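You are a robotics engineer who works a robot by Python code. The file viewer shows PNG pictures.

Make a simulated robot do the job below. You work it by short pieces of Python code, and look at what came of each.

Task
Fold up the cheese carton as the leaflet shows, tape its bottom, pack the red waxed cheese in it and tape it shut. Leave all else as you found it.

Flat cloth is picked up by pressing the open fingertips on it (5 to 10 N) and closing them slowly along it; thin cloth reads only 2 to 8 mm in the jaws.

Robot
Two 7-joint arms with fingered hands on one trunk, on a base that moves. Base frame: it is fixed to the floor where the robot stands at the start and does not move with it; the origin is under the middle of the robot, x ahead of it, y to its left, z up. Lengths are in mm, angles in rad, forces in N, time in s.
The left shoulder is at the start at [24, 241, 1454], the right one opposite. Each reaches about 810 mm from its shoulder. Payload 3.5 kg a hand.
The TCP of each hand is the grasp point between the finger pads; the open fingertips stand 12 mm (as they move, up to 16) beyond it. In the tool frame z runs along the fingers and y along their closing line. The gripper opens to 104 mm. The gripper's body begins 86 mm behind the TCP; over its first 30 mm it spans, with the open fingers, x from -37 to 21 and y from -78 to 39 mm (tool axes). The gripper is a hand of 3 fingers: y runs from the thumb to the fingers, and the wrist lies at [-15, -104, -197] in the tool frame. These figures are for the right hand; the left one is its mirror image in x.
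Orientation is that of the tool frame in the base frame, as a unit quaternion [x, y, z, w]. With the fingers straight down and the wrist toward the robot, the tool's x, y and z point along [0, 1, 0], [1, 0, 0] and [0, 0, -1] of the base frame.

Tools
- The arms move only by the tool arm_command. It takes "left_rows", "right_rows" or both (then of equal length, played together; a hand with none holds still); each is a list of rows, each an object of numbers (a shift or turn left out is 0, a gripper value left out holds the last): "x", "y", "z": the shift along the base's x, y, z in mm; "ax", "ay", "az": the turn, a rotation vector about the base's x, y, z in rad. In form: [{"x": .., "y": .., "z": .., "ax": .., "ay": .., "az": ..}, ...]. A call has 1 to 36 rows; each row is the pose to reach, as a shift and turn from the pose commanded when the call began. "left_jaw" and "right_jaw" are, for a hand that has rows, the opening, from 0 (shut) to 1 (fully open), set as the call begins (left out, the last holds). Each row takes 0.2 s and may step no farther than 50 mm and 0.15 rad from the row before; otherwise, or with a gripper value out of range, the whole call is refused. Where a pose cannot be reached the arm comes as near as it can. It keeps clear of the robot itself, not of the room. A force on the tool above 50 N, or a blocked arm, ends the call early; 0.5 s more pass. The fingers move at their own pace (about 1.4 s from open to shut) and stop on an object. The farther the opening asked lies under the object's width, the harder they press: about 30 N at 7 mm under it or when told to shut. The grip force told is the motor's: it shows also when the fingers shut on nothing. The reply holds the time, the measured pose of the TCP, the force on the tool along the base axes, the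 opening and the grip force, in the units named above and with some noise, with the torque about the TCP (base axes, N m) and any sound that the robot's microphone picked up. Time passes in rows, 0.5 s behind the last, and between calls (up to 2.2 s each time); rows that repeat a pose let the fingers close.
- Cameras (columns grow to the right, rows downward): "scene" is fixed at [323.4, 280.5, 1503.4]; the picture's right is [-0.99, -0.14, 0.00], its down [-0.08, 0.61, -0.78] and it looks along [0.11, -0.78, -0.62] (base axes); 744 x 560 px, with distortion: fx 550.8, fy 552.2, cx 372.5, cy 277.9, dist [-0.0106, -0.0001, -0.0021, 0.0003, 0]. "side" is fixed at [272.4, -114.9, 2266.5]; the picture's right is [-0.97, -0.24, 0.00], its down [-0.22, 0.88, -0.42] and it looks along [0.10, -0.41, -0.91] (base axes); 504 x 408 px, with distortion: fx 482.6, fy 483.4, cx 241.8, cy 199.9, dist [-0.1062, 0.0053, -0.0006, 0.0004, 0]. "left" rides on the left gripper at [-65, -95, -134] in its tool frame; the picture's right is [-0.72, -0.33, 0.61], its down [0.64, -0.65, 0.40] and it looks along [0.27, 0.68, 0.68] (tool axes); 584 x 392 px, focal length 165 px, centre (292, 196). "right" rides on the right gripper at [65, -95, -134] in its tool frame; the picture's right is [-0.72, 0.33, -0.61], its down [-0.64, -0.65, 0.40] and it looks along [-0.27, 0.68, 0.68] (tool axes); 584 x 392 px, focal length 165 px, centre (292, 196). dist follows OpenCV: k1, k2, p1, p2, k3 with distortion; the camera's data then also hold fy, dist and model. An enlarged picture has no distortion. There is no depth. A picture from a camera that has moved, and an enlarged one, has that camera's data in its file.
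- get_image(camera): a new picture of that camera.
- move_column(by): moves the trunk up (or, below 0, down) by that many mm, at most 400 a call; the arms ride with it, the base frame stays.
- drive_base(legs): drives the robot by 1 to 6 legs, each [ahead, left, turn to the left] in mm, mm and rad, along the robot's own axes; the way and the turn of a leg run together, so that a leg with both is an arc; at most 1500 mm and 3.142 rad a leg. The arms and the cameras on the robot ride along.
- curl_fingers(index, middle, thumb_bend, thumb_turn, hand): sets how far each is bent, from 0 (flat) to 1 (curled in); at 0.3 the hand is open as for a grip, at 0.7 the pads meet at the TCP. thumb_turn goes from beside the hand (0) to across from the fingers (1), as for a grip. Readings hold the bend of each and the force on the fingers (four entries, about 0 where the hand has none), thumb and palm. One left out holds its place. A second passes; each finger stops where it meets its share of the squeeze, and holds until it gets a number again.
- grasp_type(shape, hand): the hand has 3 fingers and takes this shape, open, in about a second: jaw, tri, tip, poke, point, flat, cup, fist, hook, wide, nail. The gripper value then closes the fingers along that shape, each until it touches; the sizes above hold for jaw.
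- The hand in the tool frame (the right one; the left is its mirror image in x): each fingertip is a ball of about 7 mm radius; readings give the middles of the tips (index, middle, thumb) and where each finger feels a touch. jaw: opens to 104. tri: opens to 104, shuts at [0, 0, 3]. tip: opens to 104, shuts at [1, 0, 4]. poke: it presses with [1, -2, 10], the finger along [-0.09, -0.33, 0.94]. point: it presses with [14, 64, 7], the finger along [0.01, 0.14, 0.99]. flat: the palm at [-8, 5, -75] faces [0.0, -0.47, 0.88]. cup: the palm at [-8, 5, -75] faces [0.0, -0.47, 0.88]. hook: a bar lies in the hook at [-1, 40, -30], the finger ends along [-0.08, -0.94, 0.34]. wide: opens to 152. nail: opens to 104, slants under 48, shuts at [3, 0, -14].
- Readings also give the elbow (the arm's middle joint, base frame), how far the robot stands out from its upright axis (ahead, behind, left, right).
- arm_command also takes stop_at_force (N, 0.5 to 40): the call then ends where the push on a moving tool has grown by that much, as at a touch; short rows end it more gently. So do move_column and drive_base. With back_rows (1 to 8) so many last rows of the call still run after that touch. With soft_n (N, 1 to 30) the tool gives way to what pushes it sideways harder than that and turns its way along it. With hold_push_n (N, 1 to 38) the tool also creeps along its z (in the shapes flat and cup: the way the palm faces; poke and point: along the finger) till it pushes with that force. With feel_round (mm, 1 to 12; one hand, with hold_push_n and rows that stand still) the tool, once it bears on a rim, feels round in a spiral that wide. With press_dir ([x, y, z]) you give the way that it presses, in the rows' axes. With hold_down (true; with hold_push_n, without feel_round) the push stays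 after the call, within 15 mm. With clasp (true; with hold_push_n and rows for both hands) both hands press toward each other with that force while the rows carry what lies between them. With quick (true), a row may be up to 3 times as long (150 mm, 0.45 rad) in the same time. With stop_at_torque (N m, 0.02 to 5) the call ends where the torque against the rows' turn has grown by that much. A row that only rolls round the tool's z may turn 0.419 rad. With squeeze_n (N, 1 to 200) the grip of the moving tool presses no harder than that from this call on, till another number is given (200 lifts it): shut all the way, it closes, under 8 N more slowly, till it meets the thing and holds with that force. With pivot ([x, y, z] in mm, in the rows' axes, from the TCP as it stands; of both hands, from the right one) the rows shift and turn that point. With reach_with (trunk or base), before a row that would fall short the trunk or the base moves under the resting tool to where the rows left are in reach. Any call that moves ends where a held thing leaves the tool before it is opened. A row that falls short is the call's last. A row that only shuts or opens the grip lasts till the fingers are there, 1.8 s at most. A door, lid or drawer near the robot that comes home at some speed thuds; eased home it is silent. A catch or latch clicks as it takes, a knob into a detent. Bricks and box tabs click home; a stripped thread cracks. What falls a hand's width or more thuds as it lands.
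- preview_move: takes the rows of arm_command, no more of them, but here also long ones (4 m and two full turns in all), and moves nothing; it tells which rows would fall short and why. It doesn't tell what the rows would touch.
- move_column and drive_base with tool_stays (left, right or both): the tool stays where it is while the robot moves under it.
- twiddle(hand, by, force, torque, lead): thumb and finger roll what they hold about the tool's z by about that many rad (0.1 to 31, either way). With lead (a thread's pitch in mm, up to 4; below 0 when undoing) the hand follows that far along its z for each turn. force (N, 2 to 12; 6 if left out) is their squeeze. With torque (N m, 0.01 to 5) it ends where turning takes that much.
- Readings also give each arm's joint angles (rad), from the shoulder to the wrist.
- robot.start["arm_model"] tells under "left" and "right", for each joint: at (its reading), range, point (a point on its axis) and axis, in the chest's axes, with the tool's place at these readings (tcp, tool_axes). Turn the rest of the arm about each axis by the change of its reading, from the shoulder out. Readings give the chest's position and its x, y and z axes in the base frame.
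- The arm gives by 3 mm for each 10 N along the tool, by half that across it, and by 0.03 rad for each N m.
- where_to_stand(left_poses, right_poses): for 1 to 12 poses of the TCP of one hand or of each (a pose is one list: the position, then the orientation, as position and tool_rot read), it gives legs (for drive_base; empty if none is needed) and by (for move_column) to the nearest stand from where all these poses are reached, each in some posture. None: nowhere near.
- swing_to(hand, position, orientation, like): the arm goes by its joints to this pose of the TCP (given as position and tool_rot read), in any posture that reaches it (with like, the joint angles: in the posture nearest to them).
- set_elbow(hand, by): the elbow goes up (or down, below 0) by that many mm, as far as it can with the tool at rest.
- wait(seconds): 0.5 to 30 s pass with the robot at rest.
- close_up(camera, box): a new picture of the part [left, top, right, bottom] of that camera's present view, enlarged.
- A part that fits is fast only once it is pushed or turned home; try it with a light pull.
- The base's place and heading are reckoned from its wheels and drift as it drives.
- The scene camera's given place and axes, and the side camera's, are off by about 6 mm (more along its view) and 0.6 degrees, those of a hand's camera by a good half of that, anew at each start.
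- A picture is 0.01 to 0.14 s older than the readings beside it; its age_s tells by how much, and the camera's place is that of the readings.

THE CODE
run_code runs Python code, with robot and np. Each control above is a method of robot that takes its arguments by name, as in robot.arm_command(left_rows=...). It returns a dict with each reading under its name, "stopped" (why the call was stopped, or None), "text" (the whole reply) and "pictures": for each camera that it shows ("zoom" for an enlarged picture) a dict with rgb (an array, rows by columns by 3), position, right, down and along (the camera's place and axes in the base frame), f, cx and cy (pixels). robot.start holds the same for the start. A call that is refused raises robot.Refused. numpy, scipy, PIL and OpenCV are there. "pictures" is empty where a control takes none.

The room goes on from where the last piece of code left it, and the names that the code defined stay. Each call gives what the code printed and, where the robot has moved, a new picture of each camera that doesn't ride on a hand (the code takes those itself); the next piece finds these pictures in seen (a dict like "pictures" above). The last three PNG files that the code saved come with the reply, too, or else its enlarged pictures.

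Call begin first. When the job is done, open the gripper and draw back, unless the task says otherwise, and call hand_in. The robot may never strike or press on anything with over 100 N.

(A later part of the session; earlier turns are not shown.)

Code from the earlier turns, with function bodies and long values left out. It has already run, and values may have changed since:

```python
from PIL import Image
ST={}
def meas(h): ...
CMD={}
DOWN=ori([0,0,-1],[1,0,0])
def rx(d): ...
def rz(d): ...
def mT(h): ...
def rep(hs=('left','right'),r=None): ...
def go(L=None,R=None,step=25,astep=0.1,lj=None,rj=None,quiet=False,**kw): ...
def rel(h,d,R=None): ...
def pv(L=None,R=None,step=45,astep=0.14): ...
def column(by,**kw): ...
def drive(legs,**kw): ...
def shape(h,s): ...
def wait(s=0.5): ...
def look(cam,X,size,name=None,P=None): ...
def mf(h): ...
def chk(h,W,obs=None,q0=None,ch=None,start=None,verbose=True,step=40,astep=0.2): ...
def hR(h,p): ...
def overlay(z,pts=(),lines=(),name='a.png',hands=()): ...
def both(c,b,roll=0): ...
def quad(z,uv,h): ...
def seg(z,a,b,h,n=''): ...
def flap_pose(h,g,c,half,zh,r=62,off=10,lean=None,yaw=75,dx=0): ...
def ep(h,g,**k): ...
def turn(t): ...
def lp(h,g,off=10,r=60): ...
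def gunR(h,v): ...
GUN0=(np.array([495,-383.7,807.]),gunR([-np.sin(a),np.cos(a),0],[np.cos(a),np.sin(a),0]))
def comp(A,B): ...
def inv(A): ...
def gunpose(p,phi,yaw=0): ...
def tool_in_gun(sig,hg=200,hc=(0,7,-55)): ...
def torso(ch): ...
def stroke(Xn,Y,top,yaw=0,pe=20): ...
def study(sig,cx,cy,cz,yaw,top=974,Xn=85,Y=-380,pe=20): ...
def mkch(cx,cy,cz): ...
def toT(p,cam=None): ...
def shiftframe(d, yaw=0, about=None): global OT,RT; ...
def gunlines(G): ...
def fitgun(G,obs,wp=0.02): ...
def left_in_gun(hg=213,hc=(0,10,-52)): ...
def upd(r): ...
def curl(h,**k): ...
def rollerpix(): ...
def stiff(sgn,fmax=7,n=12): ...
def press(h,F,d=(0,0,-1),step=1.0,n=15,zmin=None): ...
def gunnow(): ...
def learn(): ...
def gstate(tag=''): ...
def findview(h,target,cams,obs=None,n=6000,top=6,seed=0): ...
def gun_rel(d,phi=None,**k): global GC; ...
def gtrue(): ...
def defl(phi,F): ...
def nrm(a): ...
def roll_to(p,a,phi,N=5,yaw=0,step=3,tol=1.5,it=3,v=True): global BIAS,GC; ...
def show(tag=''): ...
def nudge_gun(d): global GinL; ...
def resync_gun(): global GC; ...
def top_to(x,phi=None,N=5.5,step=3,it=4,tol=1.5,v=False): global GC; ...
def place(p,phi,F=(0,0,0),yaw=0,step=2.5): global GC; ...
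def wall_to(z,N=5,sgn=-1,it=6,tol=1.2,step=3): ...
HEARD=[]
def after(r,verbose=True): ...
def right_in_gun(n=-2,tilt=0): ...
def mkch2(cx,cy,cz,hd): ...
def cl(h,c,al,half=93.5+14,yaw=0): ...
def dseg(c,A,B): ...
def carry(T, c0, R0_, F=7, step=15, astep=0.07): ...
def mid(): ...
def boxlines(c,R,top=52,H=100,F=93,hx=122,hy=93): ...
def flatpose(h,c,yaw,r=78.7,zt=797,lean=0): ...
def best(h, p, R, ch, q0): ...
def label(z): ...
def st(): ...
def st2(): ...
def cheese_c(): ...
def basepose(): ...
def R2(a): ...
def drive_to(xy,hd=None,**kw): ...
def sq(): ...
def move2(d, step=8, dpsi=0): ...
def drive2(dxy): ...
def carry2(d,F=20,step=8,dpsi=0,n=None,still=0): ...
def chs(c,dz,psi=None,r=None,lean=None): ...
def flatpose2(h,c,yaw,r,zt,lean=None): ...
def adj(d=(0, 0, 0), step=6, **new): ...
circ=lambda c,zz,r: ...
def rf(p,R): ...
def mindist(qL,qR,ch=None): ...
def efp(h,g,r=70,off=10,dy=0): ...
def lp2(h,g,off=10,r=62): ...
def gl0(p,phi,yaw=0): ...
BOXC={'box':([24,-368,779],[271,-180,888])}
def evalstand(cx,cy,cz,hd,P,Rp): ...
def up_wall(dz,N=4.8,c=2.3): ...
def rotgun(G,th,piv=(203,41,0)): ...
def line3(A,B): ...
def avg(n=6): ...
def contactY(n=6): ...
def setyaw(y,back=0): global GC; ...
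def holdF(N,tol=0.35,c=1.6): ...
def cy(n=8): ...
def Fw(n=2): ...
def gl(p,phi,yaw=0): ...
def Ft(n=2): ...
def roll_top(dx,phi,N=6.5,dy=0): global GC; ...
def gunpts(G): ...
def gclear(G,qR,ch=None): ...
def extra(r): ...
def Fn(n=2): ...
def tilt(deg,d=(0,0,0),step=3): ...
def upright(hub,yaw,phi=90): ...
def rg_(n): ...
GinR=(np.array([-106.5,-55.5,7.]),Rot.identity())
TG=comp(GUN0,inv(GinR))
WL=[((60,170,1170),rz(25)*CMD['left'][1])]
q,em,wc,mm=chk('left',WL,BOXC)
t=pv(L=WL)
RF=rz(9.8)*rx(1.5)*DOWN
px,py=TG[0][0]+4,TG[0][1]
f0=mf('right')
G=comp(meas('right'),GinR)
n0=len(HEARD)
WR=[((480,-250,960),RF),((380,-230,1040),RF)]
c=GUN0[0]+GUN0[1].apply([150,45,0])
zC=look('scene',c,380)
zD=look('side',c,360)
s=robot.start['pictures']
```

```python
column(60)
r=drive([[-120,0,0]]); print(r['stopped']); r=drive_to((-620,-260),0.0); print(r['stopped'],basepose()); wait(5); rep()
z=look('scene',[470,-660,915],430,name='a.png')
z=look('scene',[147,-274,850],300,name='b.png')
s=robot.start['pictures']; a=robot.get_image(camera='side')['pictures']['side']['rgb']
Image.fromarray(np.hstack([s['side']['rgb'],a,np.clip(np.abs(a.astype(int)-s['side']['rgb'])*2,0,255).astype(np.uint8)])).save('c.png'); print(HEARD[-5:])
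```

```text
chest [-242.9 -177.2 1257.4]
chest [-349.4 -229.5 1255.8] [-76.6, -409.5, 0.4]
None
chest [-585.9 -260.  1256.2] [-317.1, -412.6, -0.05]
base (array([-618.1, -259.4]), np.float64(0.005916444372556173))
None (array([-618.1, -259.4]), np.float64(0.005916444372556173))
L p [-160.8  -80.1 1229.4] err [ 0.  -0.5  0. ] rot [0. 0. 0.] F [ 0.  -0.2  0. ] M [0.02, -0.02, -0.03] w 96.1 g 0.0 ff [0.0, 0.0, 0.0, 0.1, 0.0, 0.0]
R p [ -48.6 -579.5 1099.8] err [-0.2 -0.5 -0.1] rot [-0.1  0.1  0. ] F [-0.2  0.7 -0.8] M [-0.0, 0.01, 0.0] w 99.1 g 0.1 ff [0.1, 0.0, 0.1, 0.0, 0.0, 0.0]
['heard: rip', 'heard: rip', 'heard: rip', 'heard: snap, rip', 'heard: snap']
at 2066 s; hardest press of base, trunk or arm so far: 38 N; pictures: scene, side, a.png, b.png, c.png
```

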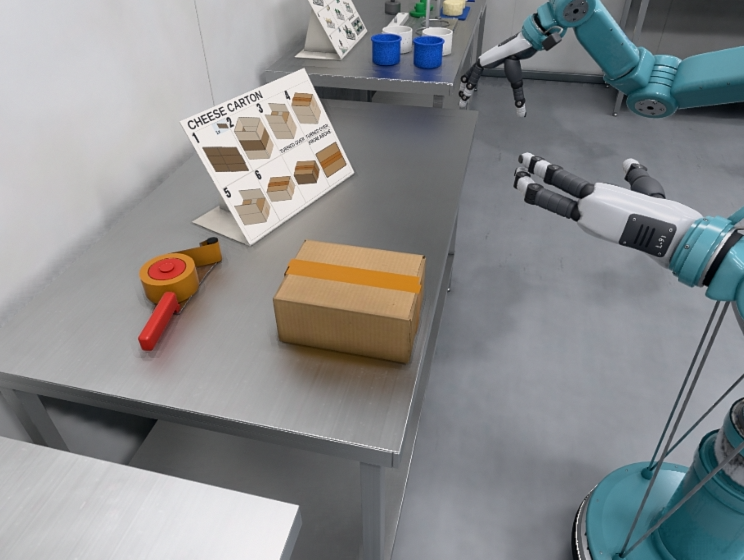

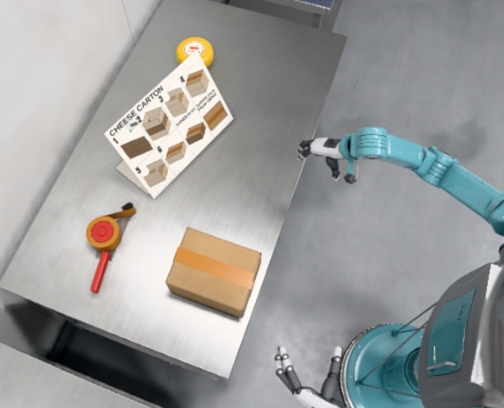

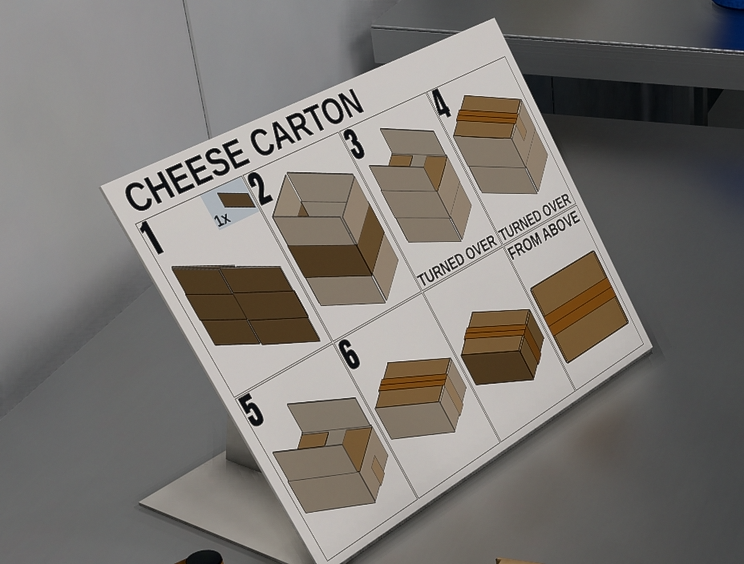

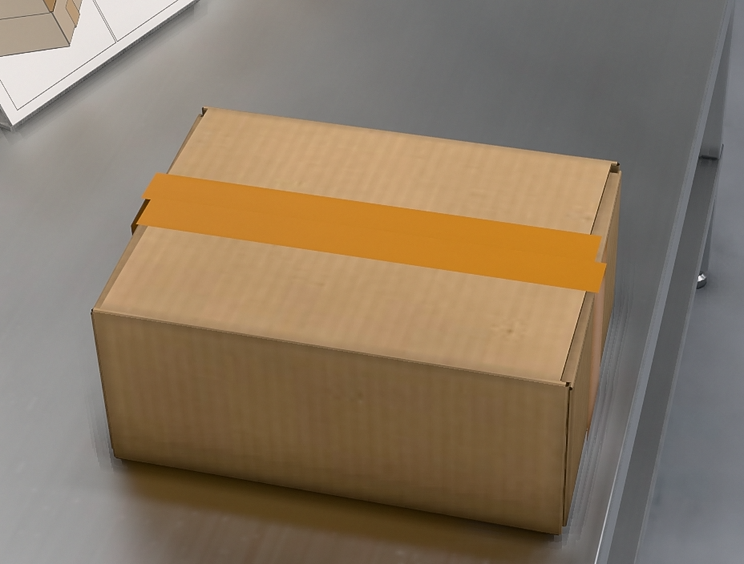

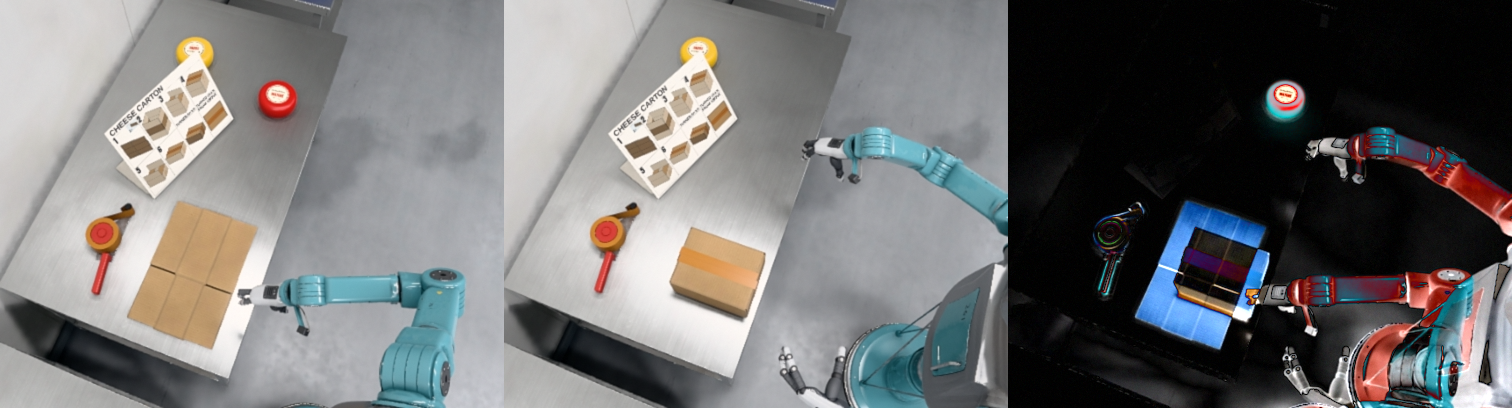

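Request:
hand_in()

```text
Handed in.
```

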